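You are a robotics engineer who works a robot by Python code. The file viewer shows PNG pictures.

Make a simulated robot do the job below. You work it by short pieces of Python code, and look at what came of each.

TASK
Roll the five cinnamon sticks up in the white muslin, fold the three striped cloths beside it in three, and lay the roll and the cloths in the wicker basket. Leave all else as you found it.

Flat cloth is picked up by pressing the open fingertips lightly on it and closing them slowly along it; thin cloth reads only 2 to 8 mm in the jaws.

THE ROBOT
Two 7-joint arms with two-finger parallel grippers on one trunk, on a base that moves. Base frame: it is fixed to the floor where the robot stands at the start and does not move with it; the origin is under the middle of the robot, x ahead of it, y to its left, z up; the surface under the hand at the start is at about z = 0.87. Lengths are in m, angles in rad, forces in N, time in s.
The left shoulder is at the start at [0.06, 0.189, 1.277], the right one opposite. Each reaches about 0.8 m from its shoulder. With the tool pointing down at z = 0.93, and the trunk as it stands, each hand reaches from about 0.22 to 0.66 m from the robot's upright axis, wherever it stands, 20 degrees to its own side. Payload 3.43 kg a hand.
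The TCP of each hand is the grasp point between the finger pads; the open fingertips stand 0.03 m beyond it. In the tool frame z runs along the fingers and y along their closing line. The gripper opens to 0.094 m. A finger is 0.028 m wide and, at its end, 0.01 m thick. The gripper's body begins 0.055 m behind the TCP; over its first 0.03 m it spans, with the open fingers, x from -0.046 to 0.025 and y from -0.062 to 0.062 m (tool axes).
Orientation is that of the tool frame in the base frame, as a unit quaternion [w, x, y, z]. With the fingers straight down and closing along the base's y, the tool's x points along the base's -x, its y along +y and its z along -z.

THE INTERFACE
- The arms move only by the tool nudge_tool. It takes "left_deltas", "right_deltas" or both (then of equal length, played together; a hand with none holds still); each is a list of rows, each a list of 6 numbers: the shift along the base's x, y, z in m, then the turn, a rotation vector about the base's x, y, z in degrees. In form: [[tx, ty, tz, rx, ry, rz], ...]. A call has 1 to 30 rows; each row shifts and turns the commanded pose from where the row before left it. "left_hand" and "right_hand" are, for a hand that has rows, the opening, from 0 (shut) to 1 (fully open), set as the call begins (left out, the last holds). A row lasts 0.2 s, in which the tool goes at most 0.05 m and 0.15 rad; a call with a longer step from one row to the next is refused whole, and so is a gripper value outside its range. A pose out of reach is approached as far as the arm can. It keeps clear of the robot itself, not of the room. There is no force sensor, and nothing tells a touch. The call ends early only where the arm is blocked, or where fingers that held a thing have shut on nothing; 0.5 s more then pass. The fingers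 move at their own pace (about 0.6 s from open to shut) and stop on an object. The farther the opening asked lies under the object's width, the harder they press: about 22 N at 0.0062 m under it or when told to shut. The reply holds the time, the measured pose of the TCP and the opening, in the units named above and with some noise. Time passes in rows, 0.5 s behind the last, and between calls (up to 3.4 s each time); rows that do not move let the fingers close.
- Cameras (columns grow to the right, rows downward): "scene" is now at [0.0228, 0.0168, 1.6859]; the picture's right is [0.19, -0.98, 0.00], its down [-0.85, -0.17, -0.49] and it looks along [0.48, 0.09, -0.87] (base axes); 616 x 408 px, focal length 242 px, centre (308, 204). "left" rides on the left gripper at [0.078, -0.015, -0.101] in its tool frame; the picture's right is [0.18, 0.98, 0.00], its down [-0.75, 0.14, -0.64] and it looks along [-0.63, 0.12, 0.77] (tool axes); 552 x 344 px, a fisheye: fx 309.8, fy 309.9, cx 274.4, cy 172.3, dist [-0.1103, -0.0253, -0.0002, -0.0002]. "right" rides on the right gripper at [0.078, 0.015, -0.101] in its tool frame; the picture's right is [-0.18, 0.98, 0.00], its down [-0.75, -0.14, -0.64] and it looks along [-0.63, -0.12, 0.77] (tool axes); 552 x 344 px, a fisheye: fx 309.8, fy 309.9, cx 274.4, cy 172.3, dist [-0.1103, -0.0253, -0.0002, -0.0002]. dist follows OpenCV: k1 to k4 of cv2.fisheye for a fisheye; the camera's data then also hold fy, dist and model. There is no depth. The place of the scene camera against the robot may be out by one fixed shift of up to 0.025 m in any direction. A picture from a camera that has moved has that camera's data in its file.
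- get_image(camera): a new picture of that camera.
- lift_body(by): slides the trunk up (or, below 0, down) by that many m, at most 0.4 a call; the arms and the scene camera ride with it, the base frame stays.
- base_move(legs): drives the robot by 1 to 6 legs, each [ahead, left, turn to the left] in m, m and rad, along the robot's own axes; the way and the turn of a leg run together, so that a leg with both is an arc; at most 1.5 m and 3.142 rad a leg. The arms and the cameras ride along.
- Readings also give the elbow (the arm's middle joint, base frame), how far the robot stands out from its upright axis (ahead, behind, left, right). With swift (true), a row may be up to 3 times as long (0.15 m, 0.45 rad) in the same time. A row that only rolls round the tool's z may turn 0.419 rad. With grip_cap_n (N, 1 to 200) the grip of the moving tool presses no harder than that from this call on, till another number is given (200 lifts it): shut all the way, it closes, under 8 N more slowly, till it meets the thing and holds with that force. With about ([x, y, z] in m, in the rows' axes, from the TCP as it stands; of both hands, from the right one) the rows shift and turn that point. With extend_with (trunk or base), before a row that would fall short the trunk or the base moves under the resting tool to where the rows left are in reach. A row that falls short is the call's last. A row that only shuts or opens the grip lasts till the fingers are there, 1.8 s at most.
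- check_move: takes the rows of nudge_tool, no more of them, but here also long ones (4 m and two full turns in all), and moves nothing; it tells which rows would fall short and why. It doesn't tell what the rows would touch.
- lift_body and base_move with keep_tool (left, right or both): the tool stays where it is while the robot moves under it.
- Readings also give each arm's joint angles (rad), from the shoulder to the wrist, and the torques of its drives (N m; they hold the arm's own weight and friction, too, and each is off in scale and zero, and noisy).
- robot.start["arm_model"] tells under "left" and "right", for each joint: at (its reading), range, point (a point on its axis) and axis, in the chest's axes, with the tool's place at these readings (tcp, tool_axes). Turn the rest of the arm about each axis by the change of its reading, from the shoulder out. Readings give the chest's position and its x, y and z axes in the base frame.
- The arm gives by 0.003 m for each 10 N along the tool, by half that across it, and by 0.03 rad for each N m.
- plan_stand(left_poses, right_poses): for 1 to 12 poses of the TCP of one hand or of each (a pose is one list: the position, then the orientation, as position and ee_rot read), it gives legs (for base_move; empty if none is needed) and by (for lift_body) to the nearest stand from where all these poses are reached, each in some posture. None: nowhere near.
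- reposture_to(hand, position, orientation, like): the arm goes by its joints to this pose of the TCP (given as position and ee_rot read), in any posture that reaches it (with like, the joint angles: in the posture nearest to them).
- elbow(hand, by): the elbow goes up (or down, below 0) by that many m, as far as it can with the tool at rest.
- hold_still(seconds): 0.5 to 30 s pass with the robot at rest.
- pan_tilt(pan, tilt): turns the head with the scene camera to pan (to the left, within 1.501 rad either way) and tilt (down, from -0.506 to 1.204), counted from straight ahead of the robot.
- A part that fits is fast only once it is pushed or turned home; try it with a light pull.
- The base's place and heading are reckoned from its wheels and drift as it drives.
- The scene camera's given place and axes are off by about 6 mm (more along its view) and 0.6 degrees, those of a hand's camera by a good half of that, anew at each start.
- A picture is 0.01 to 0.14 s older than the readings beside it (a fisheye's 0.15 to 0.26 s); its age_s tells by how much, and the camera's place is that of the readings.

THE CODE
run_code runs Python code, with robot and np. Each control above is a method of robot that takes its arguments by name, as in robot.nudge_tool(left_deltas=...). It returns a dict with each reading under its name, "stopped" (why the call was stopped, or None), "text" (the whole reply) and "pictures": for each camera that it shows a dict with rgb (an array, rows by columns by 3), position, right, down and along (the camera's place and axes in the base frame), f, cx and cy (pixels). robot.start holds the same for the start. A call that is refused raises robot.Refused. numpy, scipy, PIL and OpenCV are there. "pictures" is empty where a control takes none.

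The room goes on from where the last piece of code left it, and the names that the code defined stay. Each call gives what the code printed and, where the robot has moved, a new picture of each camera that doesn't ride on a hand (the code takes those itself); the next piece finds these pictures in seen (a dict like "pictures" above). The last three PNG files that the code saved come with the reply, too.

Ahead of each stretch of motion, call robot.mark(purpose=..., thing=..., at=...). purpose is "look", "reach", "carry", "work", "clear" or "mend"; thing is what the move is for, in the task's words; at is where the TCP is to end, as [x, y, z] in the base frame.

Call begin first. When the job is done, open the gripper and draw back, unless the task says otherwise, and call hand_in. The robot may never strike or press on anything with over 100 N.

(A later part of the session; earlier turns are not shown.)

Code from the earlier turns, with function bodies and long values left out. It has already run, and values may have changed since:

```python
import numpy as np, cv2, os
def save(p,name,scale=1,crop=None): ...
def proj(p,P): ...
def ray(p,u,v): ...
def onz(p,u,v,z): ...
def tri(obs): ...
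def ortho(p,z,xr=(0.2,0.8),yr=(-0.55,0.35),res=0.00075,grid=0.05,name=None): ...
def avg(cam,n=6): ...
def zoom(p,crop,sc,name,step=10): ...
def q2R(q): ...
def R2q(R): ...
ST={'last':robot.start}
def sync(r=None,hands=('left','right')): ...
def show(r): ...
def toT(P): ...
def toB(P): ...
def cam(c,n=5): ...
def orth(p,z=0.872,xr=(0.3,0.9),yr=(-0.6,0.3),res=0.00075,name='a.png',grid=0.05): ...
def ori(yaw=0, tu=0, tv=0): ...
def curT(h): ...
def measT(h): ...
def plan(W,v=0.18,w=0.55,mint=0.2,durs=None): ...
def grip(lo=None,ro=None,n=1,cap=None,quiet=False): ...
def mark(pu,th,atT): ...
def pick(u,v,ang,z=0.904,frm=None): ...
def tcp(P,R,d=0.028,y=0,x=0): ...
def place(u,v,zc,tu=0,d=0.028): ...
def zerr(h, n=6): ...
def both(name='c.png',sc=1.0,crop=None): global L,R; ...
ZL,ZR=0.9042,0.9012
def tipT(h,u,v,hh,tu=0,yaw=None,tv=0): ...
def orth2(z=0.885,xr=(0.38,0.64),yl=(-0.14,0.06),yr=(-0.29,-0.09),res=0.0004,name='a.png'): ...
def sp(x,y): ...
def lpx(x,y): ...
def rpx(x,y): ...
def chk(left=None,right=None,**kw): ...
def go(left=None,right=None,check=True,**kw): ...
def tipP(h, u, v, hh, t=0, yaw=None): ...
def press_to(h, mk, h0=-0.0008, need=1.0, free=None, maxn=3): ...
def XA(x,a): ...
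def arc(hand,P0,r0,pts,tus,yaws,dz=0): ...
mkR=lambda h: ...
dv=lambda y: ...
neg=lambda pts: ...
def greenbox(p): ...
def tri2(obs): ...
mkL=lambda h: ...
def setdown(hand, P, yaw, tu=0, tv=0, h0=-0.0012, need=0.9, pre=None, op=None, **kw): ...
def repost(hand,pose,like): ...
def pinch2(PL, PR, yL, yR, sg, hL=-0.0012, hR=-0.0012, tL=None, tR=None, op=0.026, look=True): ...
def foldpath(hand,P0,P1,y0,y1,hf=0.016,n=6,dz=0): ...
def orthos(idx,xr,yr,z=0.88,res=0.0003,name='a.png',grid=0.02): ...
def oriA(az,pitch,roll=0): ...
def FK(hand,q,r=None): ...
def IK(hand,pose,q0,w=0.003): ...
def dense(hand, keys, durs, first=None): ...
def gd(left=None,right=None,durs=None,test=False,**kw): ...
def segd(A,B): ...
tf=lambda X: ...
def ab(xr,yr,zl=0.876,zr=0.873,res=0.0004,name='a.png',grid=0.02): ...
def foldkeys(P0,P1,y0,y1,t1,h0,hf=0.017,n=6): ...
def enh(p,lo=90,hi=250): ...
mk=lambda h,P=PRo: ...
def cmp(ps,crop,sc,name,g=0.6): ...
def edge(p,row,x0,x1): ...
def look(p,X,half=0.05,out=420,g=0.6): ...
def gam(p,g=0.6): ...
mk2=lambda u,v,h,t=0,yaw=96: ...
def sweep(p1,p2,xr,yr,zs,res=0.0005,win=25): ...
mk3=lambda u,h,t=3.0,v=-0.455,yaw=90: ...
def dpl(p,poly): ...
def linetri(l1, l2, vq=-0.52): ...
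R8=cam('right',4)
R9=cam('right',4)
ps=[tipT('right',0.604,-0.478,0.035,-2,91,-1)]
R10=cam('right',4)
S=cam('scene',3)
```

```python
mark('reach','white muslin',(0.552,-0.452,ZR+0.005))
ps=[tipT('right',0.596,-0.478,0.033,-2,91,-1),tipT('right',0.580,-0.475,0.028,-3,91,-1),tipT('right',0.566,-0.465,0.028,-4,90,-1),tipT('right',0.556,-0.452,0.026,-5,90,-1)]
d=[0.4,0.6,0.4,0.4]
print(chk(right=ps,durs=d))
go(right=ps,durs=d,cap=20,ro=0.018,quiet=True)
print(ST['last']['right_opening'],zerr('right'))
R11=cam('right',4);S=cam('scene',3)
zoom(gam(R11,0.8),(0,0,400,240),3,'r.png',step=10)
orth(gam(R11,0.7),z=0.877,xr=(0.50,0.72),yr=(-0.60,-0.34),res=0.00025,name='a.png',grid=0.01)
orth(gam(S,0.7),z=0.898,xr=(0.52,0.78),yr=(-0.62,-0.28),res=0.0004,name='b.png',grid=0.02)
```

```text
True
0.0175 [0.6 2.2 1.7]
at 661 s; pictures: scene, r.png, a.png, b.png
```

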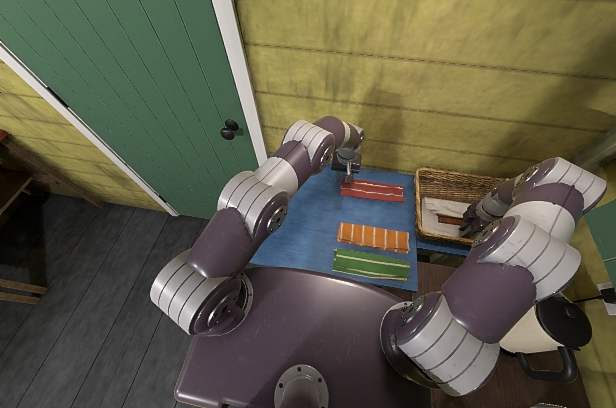

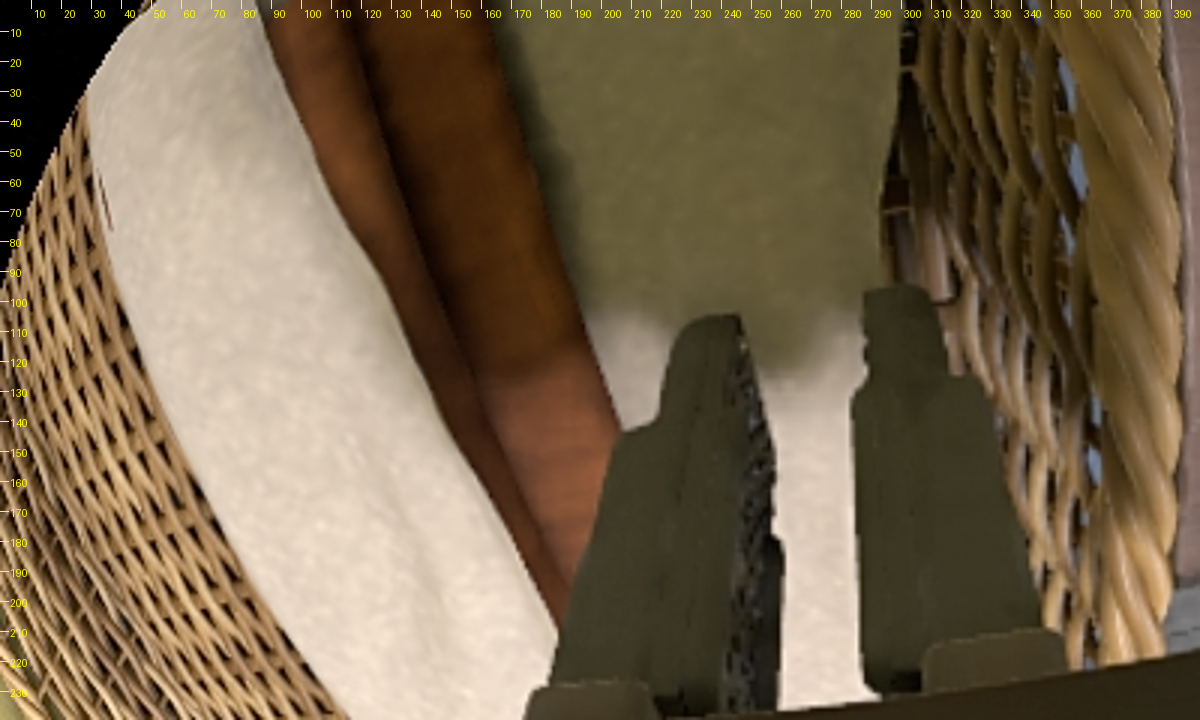

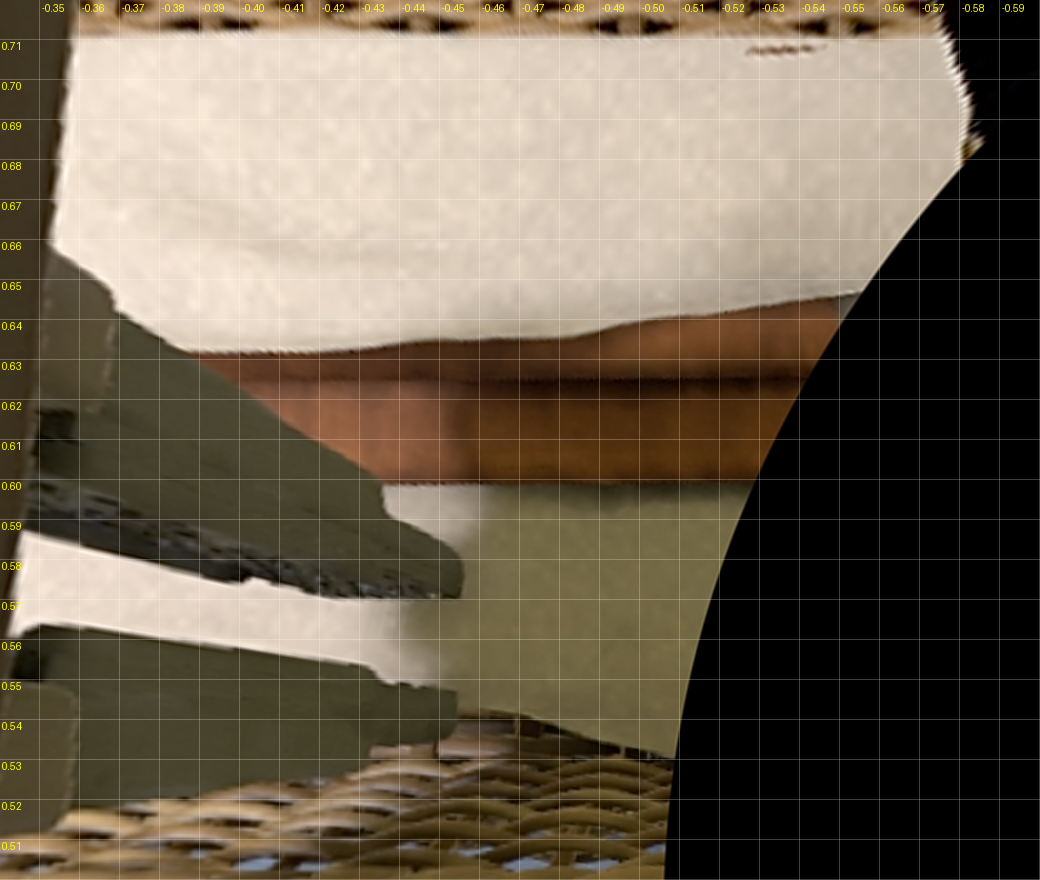

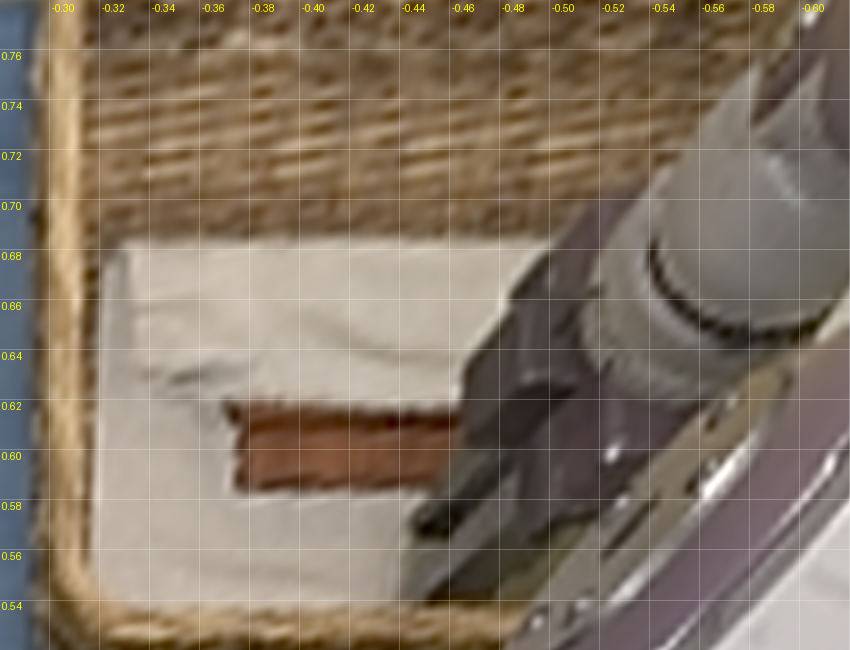

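```python
def tq(n=4):
    return np.round(ST['last']['right_joint torques'],2)
print(tq())
ps=[tipT('right',0.5525,-0.456,0.012,-6,90,0),tipT('right',0.5525,-0.456,0.0062,-6,90,0)]
d=[0.6,0.6]
print(chk(right=ps,durs=d))
go(right=ps,durs=d,cap=20,ro=0.014,quiet=True)
print(ST['last']['right_opening'],zerr('right'),tq())
R12=cam('right',4)
zoom(gam(R12,0.6),(170,20,380,180),5,'r.png',step=10)
orth(gam(R12,0.6),z=0.877,xr=(0.50,0.66),yr=(-0.56,-0.38),res=0.0002,name='a.png',grid=0.01)
```

```text
[ 4.400e-01 -1.419e+01 -1.086e+01 -3.070e+00  1.000e-02  1.000e-02
  1.100e-01]
True
0.0133 [1.1 1.9 3.4] [  0.7  -13.41 -10.06  -3.54   0.03   0.04   0.06]
at 663 s; pictures: scene, r.png, a.png
```

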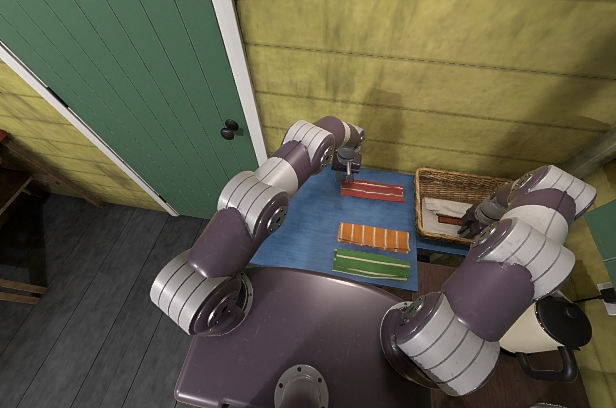

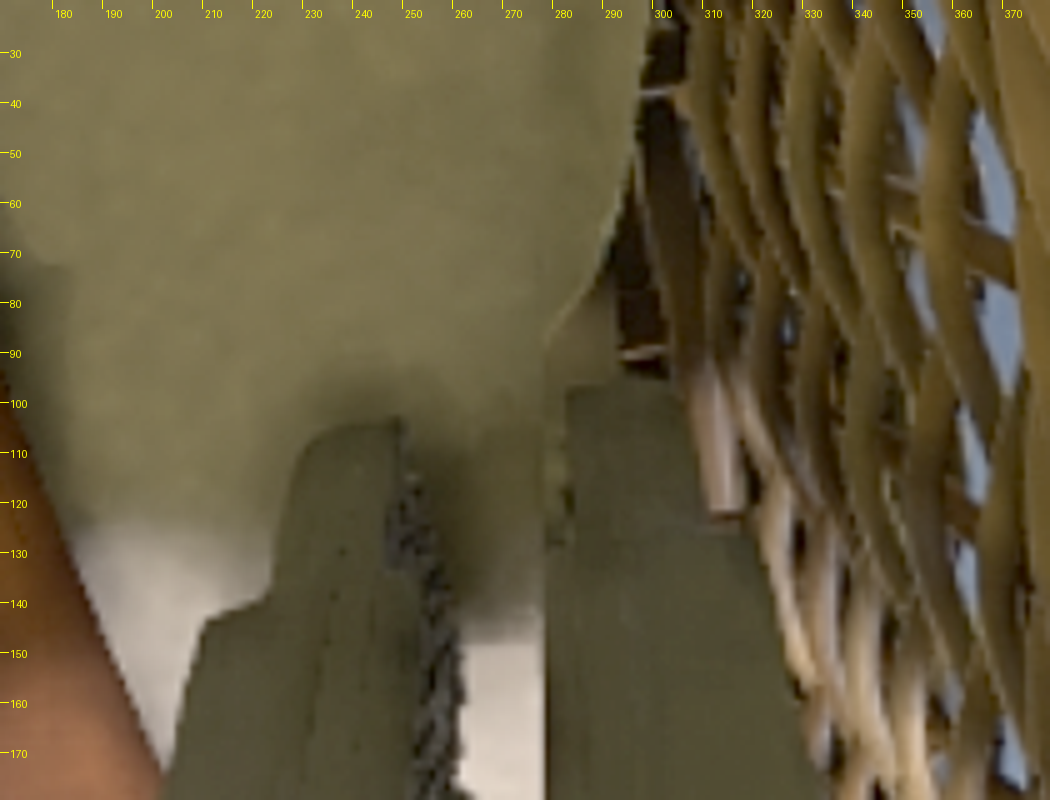

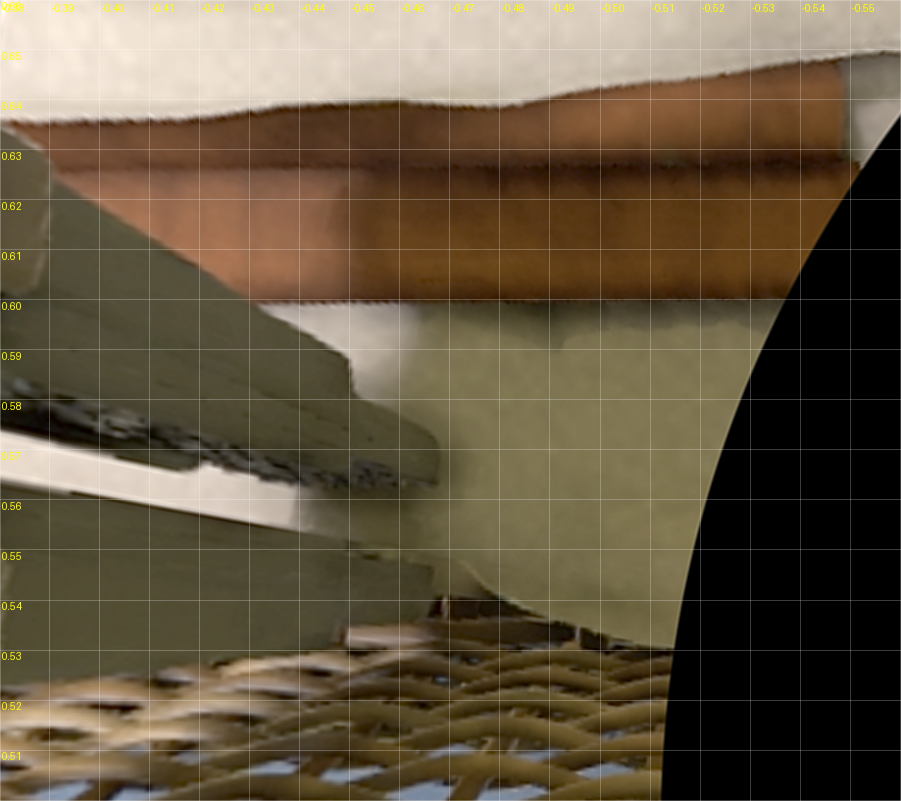

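```python
ps=[tipT('right',0.5565,-0.456,0.0062,-5,90,0),tipT('right',0.5595,-0.456,0.0060,-3,90,0)]
d=[0.4,0.6]
go(right=ps,durs=d,cap=20,ro=0.022,quiet=True)
print(ST['last']['right_opening'],zerr('right'),tq())
R13=cam('right',4)
zoom(gam(R13,0.6),(170,20,380,180),5,'r.png',step=10)
orth(gam(R13,0.6),z=0.877,xr=(0.50,0.66),yr=(-0.56,-0.38),res=0.0002,name='a.png',grid=0.01)
```

```text
0.0223 [0.7 2.4 2.8] [  0.56 -13.05  -9.52  -3.41   0.02   0.04   0.15]
at 665 s; pictures: scene, r.png, a.png
```

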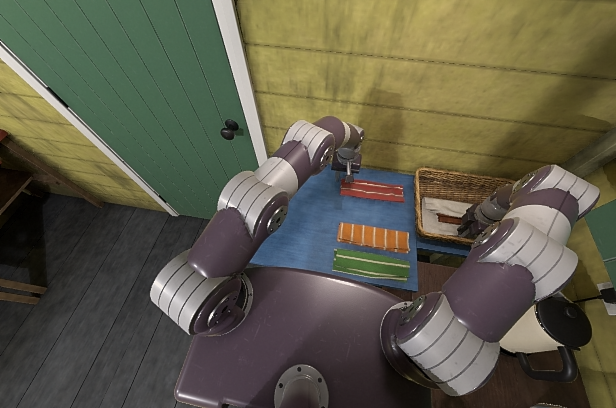

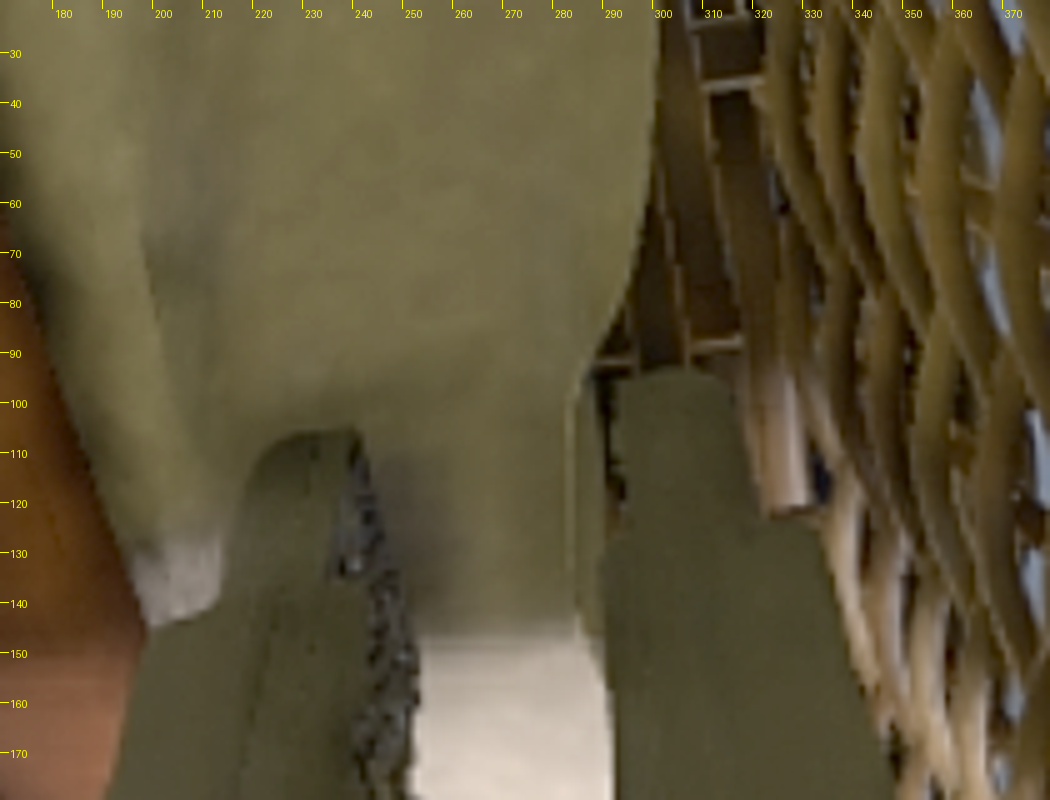

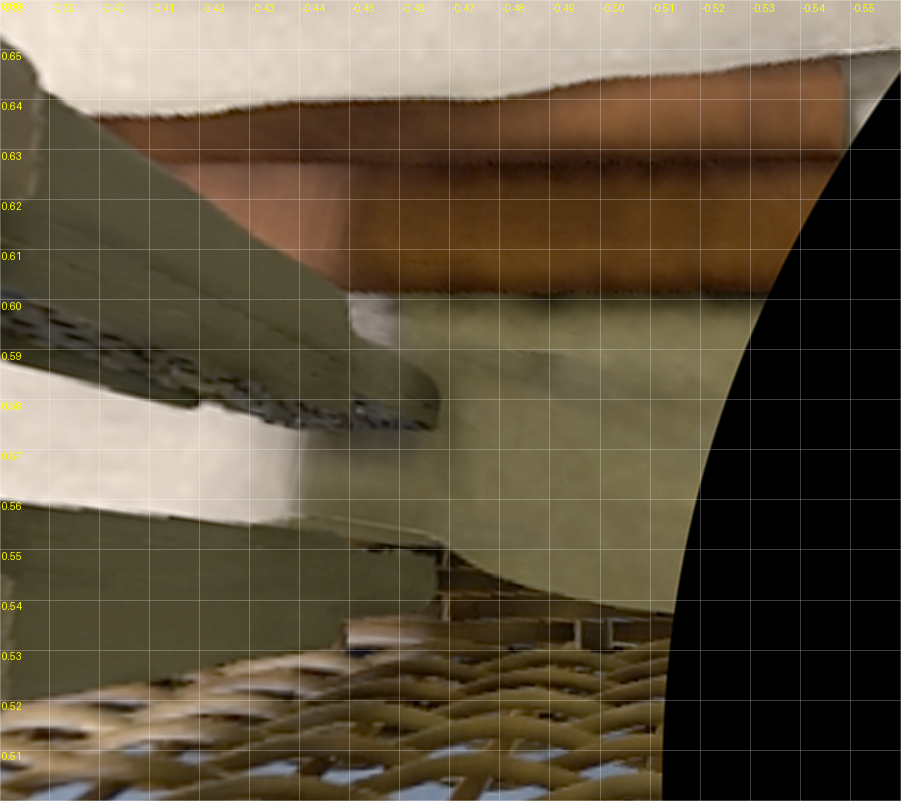

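```python
go(right=[tipT('right',0.5595,-0.456,0.0082,-3,90,0)],durs=[0.2],quiet=True)
ps=[tipT('right',0.5595,-0.456,0.0082,-3,90,0),tipT('right',0.552,-0.456,0.0078,-3,90,0),tipT('right',0.552,-0.456,0.0078,-3,90,0)]
go(right=ps,durs=[0.2,0.8,0.4],ro=0,cap=9,quiet=True)
print(ST['last']['right_opening'],zerr('right'),tq())
R14=cam('right',4)
zoom(gam(R14,0.6),(170,20,380,180),5,'r.png',step=10)
```

```text
0.0 [2.  1.3 1.6] [  0.19 -14.39 -10.77  -3.02   0.    -0.03   0.13]
at 669 s; pictures: scene, r.png
```

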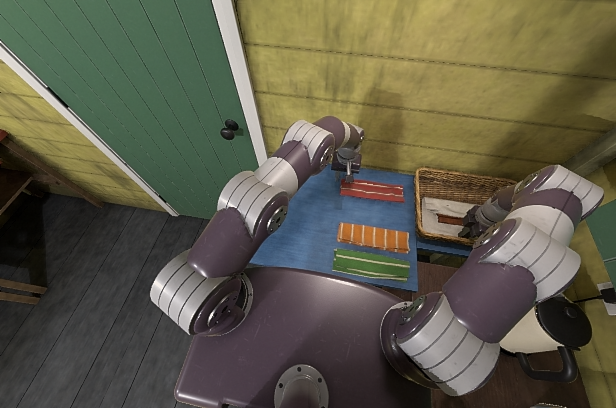

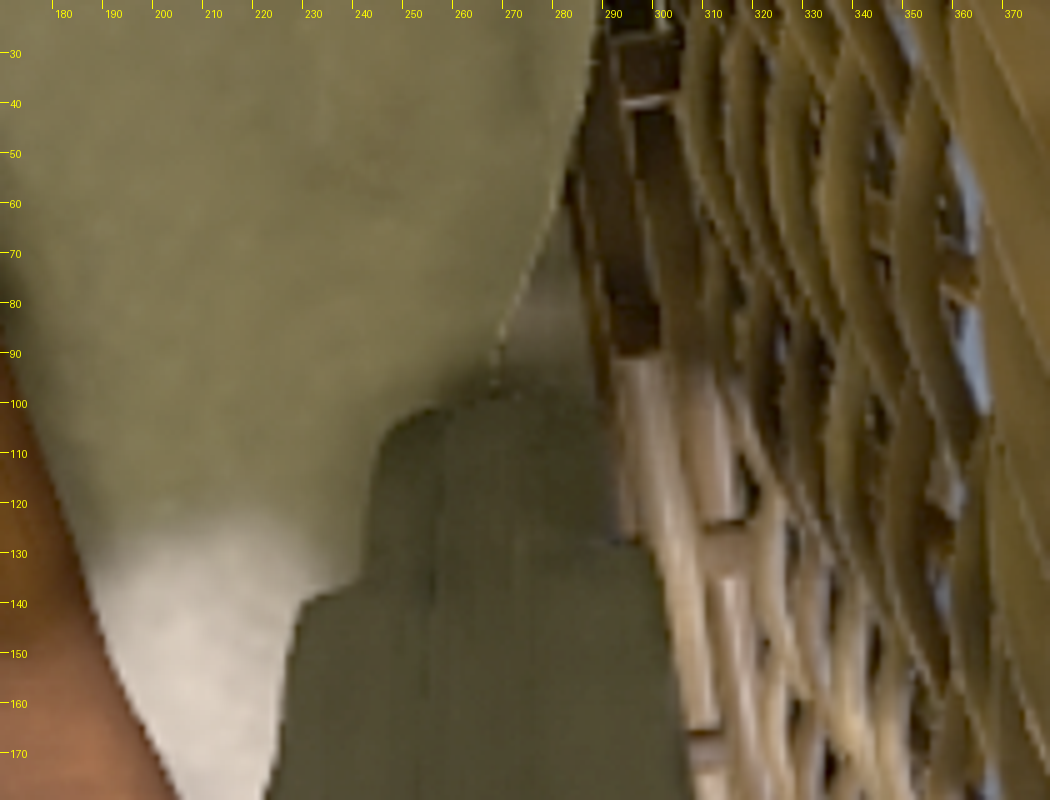

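```python
mark('mend','white muslin',(0.568,-0.456,ZR+0.006))
go(right=[tipT('right',0.5525,-0.456,0.0060,-6,90,0)],durs=[0.4],quiet=True)
ps=[tipT('right',0.5565,-0.456,0.0063,-5,90,0),tipT('right',0.5595,-0.456,0.0058,-2,90,0)]
go(right=ps,durs=[0.4,0.6],cap=20,ro=0.021,quiet=True)
print(ST['last']['right_opening'],zerr('right'),tq())
R13=cam('right',4)
zoom(gam(R13,0.6),(170,20,380,180),5,'r.png',step=10)
orth(gam(R13,0.6),z=0.877,xr=(0.50,0.66),yr=(-0.56,-0.38),res=0.0002,name='a.png',grid=0.01)
```

```text
0.0209 [1.4 1.5 2.6] [  0.17 -13.34 -10.08  -3.46   0.1   -0.08   0.1 ]
at 673 s; pictures: scene, r.png, a.png
```

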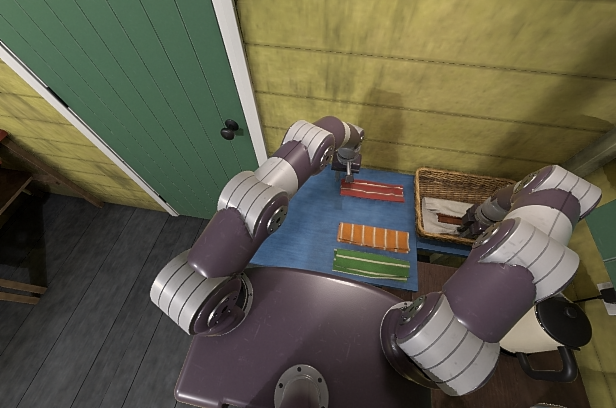

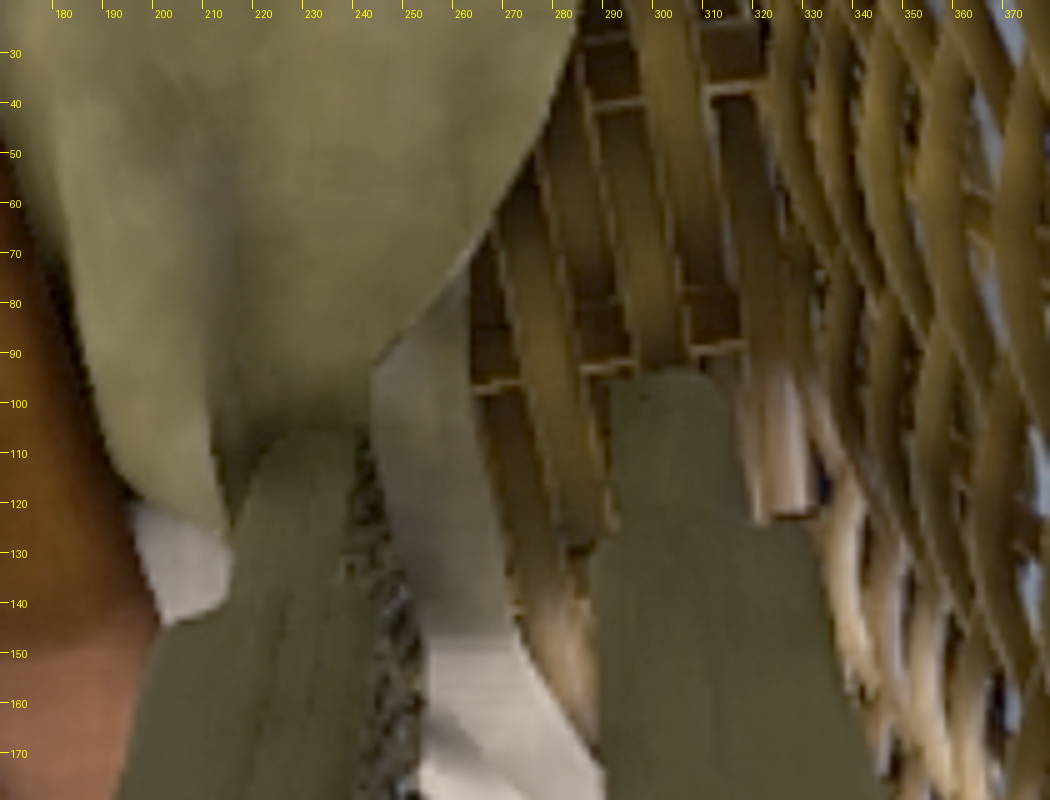

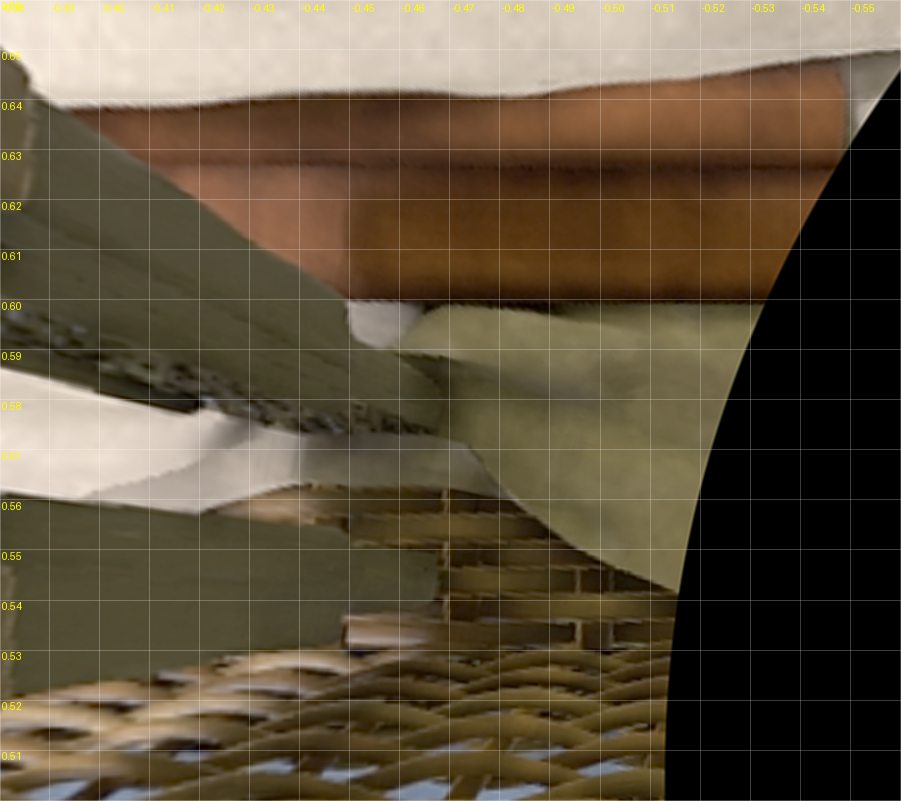

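```python
ps=[tipT('right',0.5595,-0.456,0.0058,-1,90,0),tipT('right',0.5685,-0.456,0.0054,0,90,0),tipT('right',0.5685,-0.456,0.0054,0,90,0)]
go(right=ps,durs=[0.2,0.8,0.4],ro=0,cap=9,quiet=True)
print(ST['last']['right_opening'],zerr('right'),tq())
R14=cam('right',4)
zoom(gam(R14,0.6),(170,20,380,180),5,'r.png',step=10)
```

```text
0.0 [1.8 1.1 2.6] [  0.27 -13.49  -9.37  -2.97   0.17  -0.11   0.13]
at 677 s; pictures: scene, r.png
```

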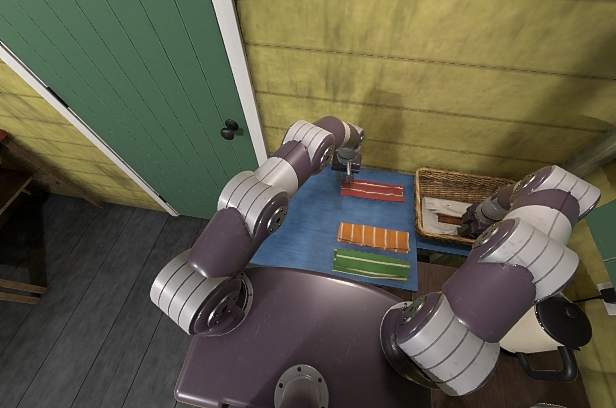

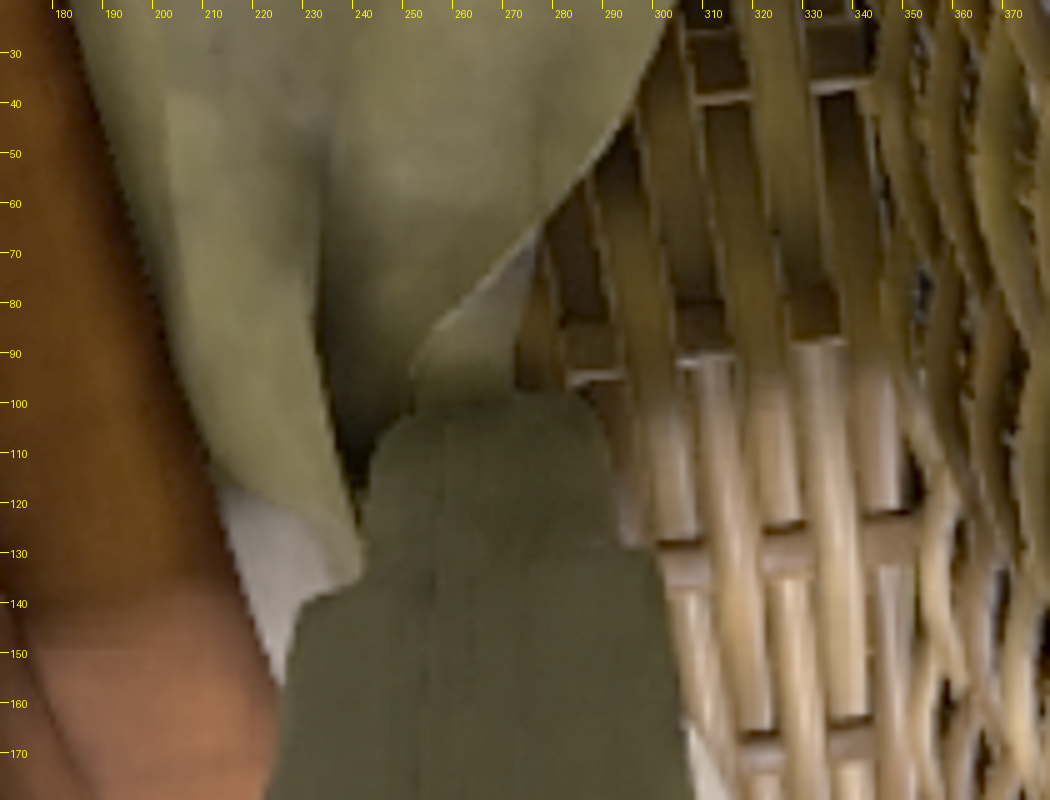

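```python
go(right=[tipT('right',0.5685,-0.456,0.016,0,90,0)],durs=[0.4],quiet=True)
go(right=[tipT('right',0.566,-0.440,0.026,-1,90,0)],durs=[0.6],ro=0.024,cap=20,quiet=True)
R15=cam('right',4);S=cam('scene',3)
zoom(gam(R15,0.6),(130,0,380,200),4,'r.png',step=10)
orth(gam(R15,0.6),z=0.879,xr=(0.50,0.66),yr=(-0.56,-0.34),res=0.00022,name='a.png',grid=0.01)
orth(gam(S,0.9),z=0.880,xr=(0.52,0.72),yr=(-0.56,-0.28),res=0.0003,name='b.png',grid=0.02)
```

```text
at 679 s; pictures: scene, r.png, a.png, b.png
```

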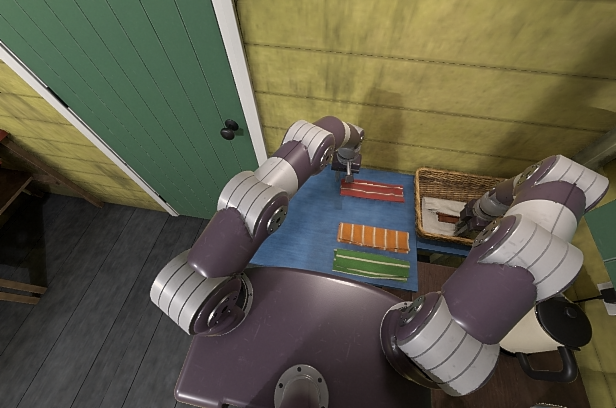

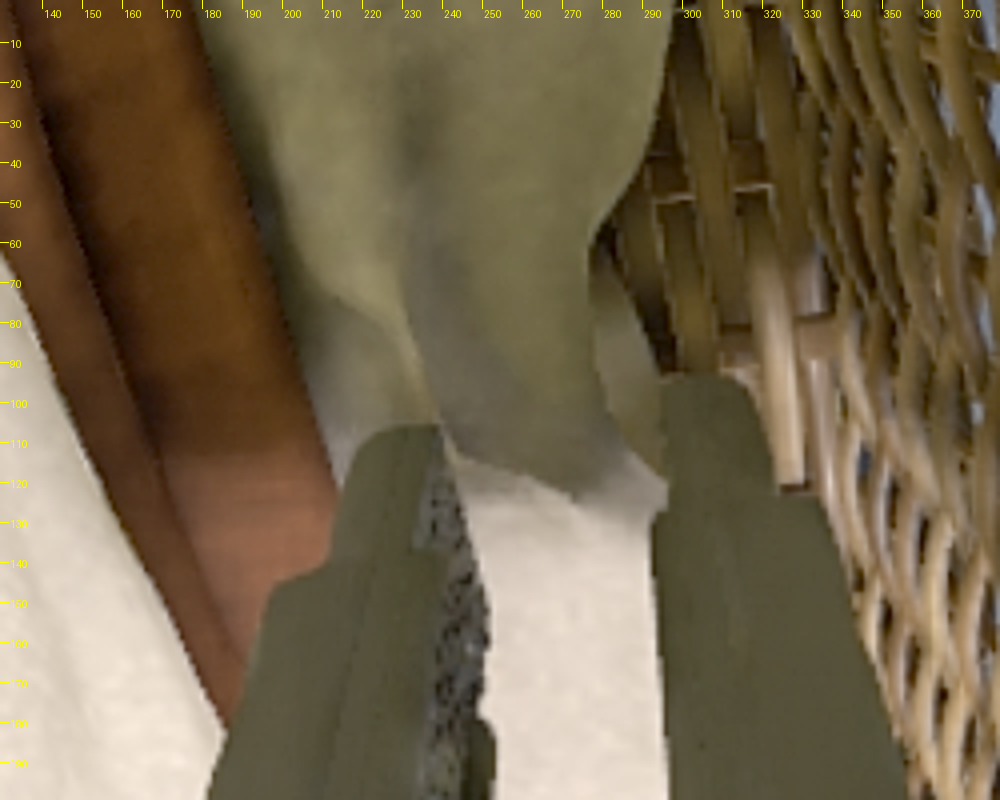

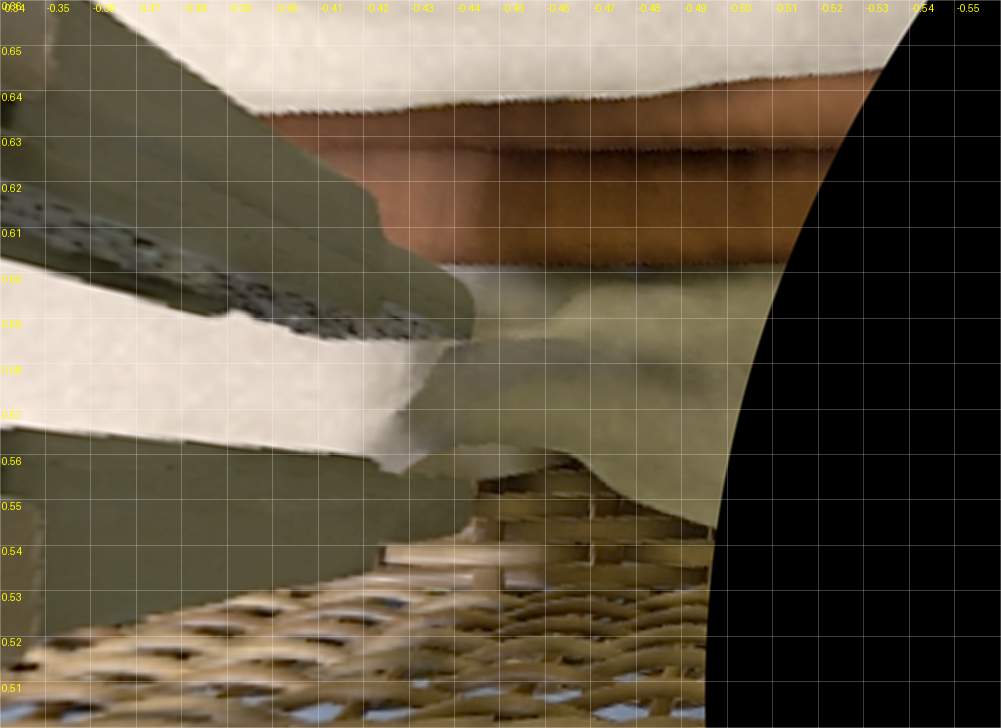

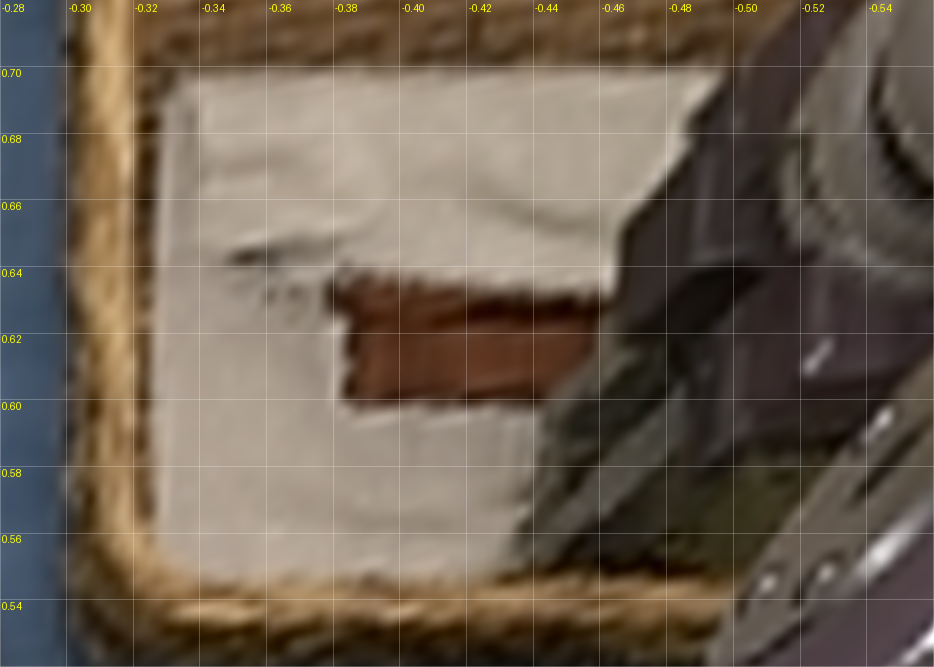

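```python
ps=[tipT('right',0.5575,-0.460,0.020,1,90,0),tipT('right',0.5570,-0.461,0.0050,1,90,0)]
go(right=ps,durs=[0.4,0.8],ro=0.020,cap=20,quiet=True)
print(ST['last']['right_opening'],zerr('right'),tq())
R16=cam('right',4)
zoom(gam(R16,0.6),(170,20,380,180),5,'r.png',step=10)
orth(gam(R16,0.6),z=0.877,xr=(0.50,0.66),yr=(-0.56,-0.38),res=0.0002,name='a.png',grid=0.01)
```

```text
0.02 [2.2 2.  2.9] [ -0.29 -13.87  -9.13  -2.72   0.1   -0.07   0.1 ]
at 680 s; pictures: scene, r.png, a.png
```

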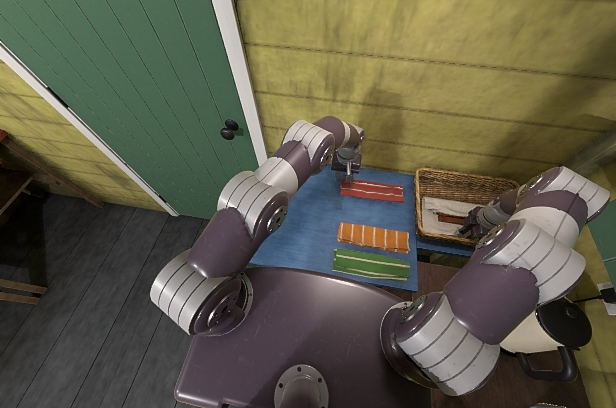

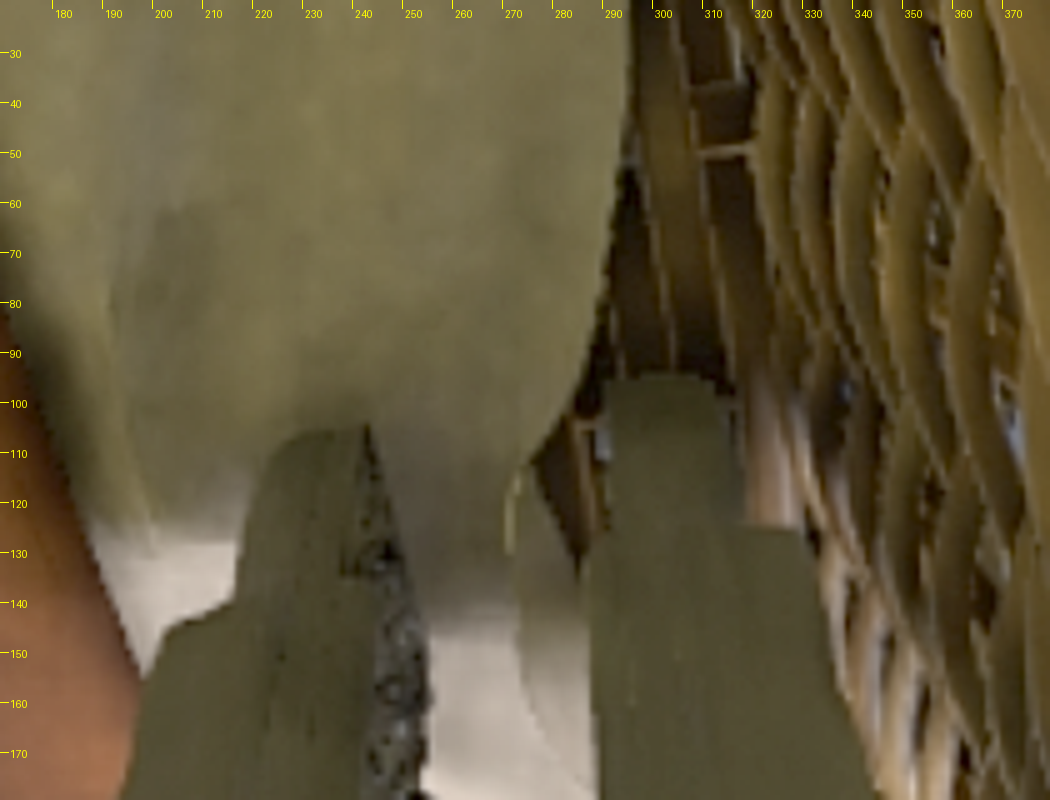

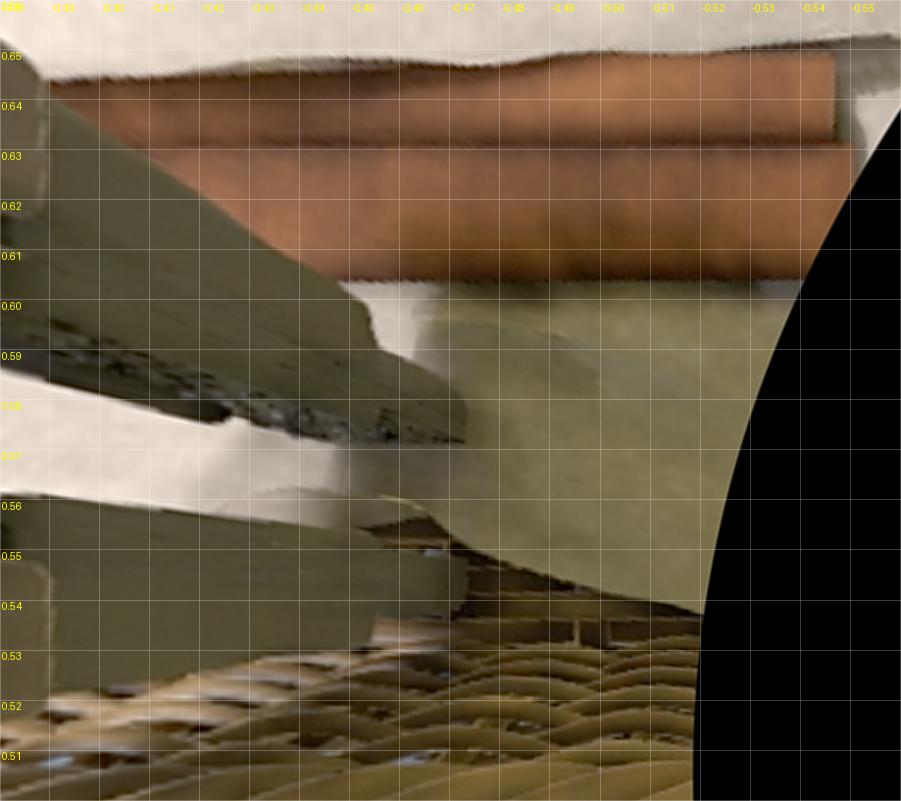

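```python
ps=[tipT('right',0.5575,-0.461,0.0050,1,90,0),tipT('right',0.5662,-0.461,0.0052,1,90,0),tipT('right',0.5662,-0.461,0.0052,1,90,0)]
go(right=ps,durs=[0.2,0.8,0.4],ro=0,cap=9,quiet=True)
print(ST['last']['right_opening'],zerr('right'),tq())
R14=cam('right',4)
zoom(gam(R14,0.6),(170,20,380,180),5,'r.png',step=10)
```

```text
0.0018 [2.3 1.2 2.7] [  0.15 -12.95  -9.57  -3.16   0.08  -0.26   0.09]
at 683 s; pictures: scene, r.png
```

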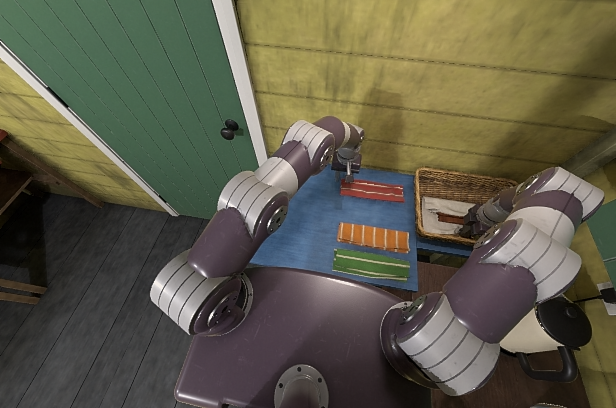

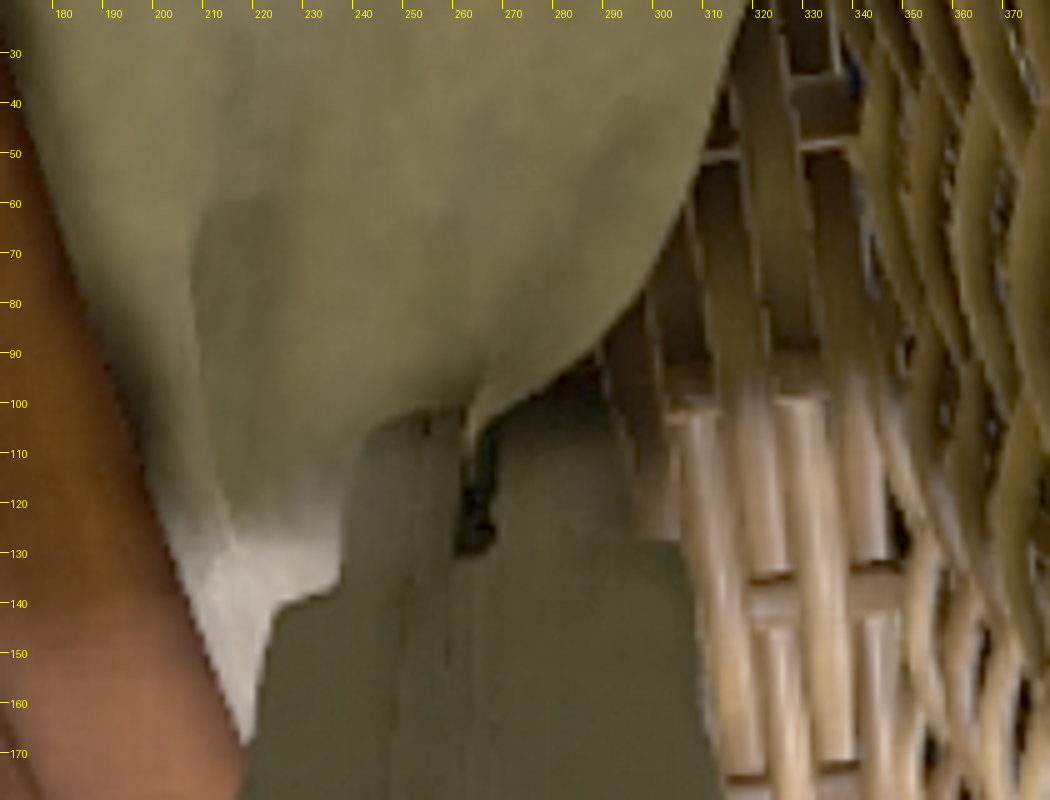

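```python
mark('work','roll',(0.655,-0.455,ZR+0.04))
ps=[tipT('right',0.569,-0.460,0.024,1,90,0),tipT('right',0.584,-0.458,0.044,1,90,-1),tipT('right',0.607,-0.456,0.058,2,90,-1)]
d=[0.6,0.6,0.8]
print(chk(right=ps,durs=d))
go(right=ps,durs=d,cap=15,ro=0,quiet=True)
print(ST['last']['right_opening'],zerr('right'))
R17=cam('right',4);S=cam('scene',3)
zoom(gam(R17,0.8),(60,0,430,240),3,'r.png',step=10)
orth(gam(R17,0.8),z=0.900,xr=(0.54,0.72),yr=(-0.60,-0.34),res=0.00025,name='a.png',grid=0.01)
orth(gam(S,0.8),z=0.898,xr=(0.52,0.78),yr=(-0.62,-0.28),res=0.0004,name='b.png',grid=0.02)
```

```text
True
0.0016 [1.9 0.9 1.5]
at 686 s; pictures: scene, r.png, a.png, b.png
```

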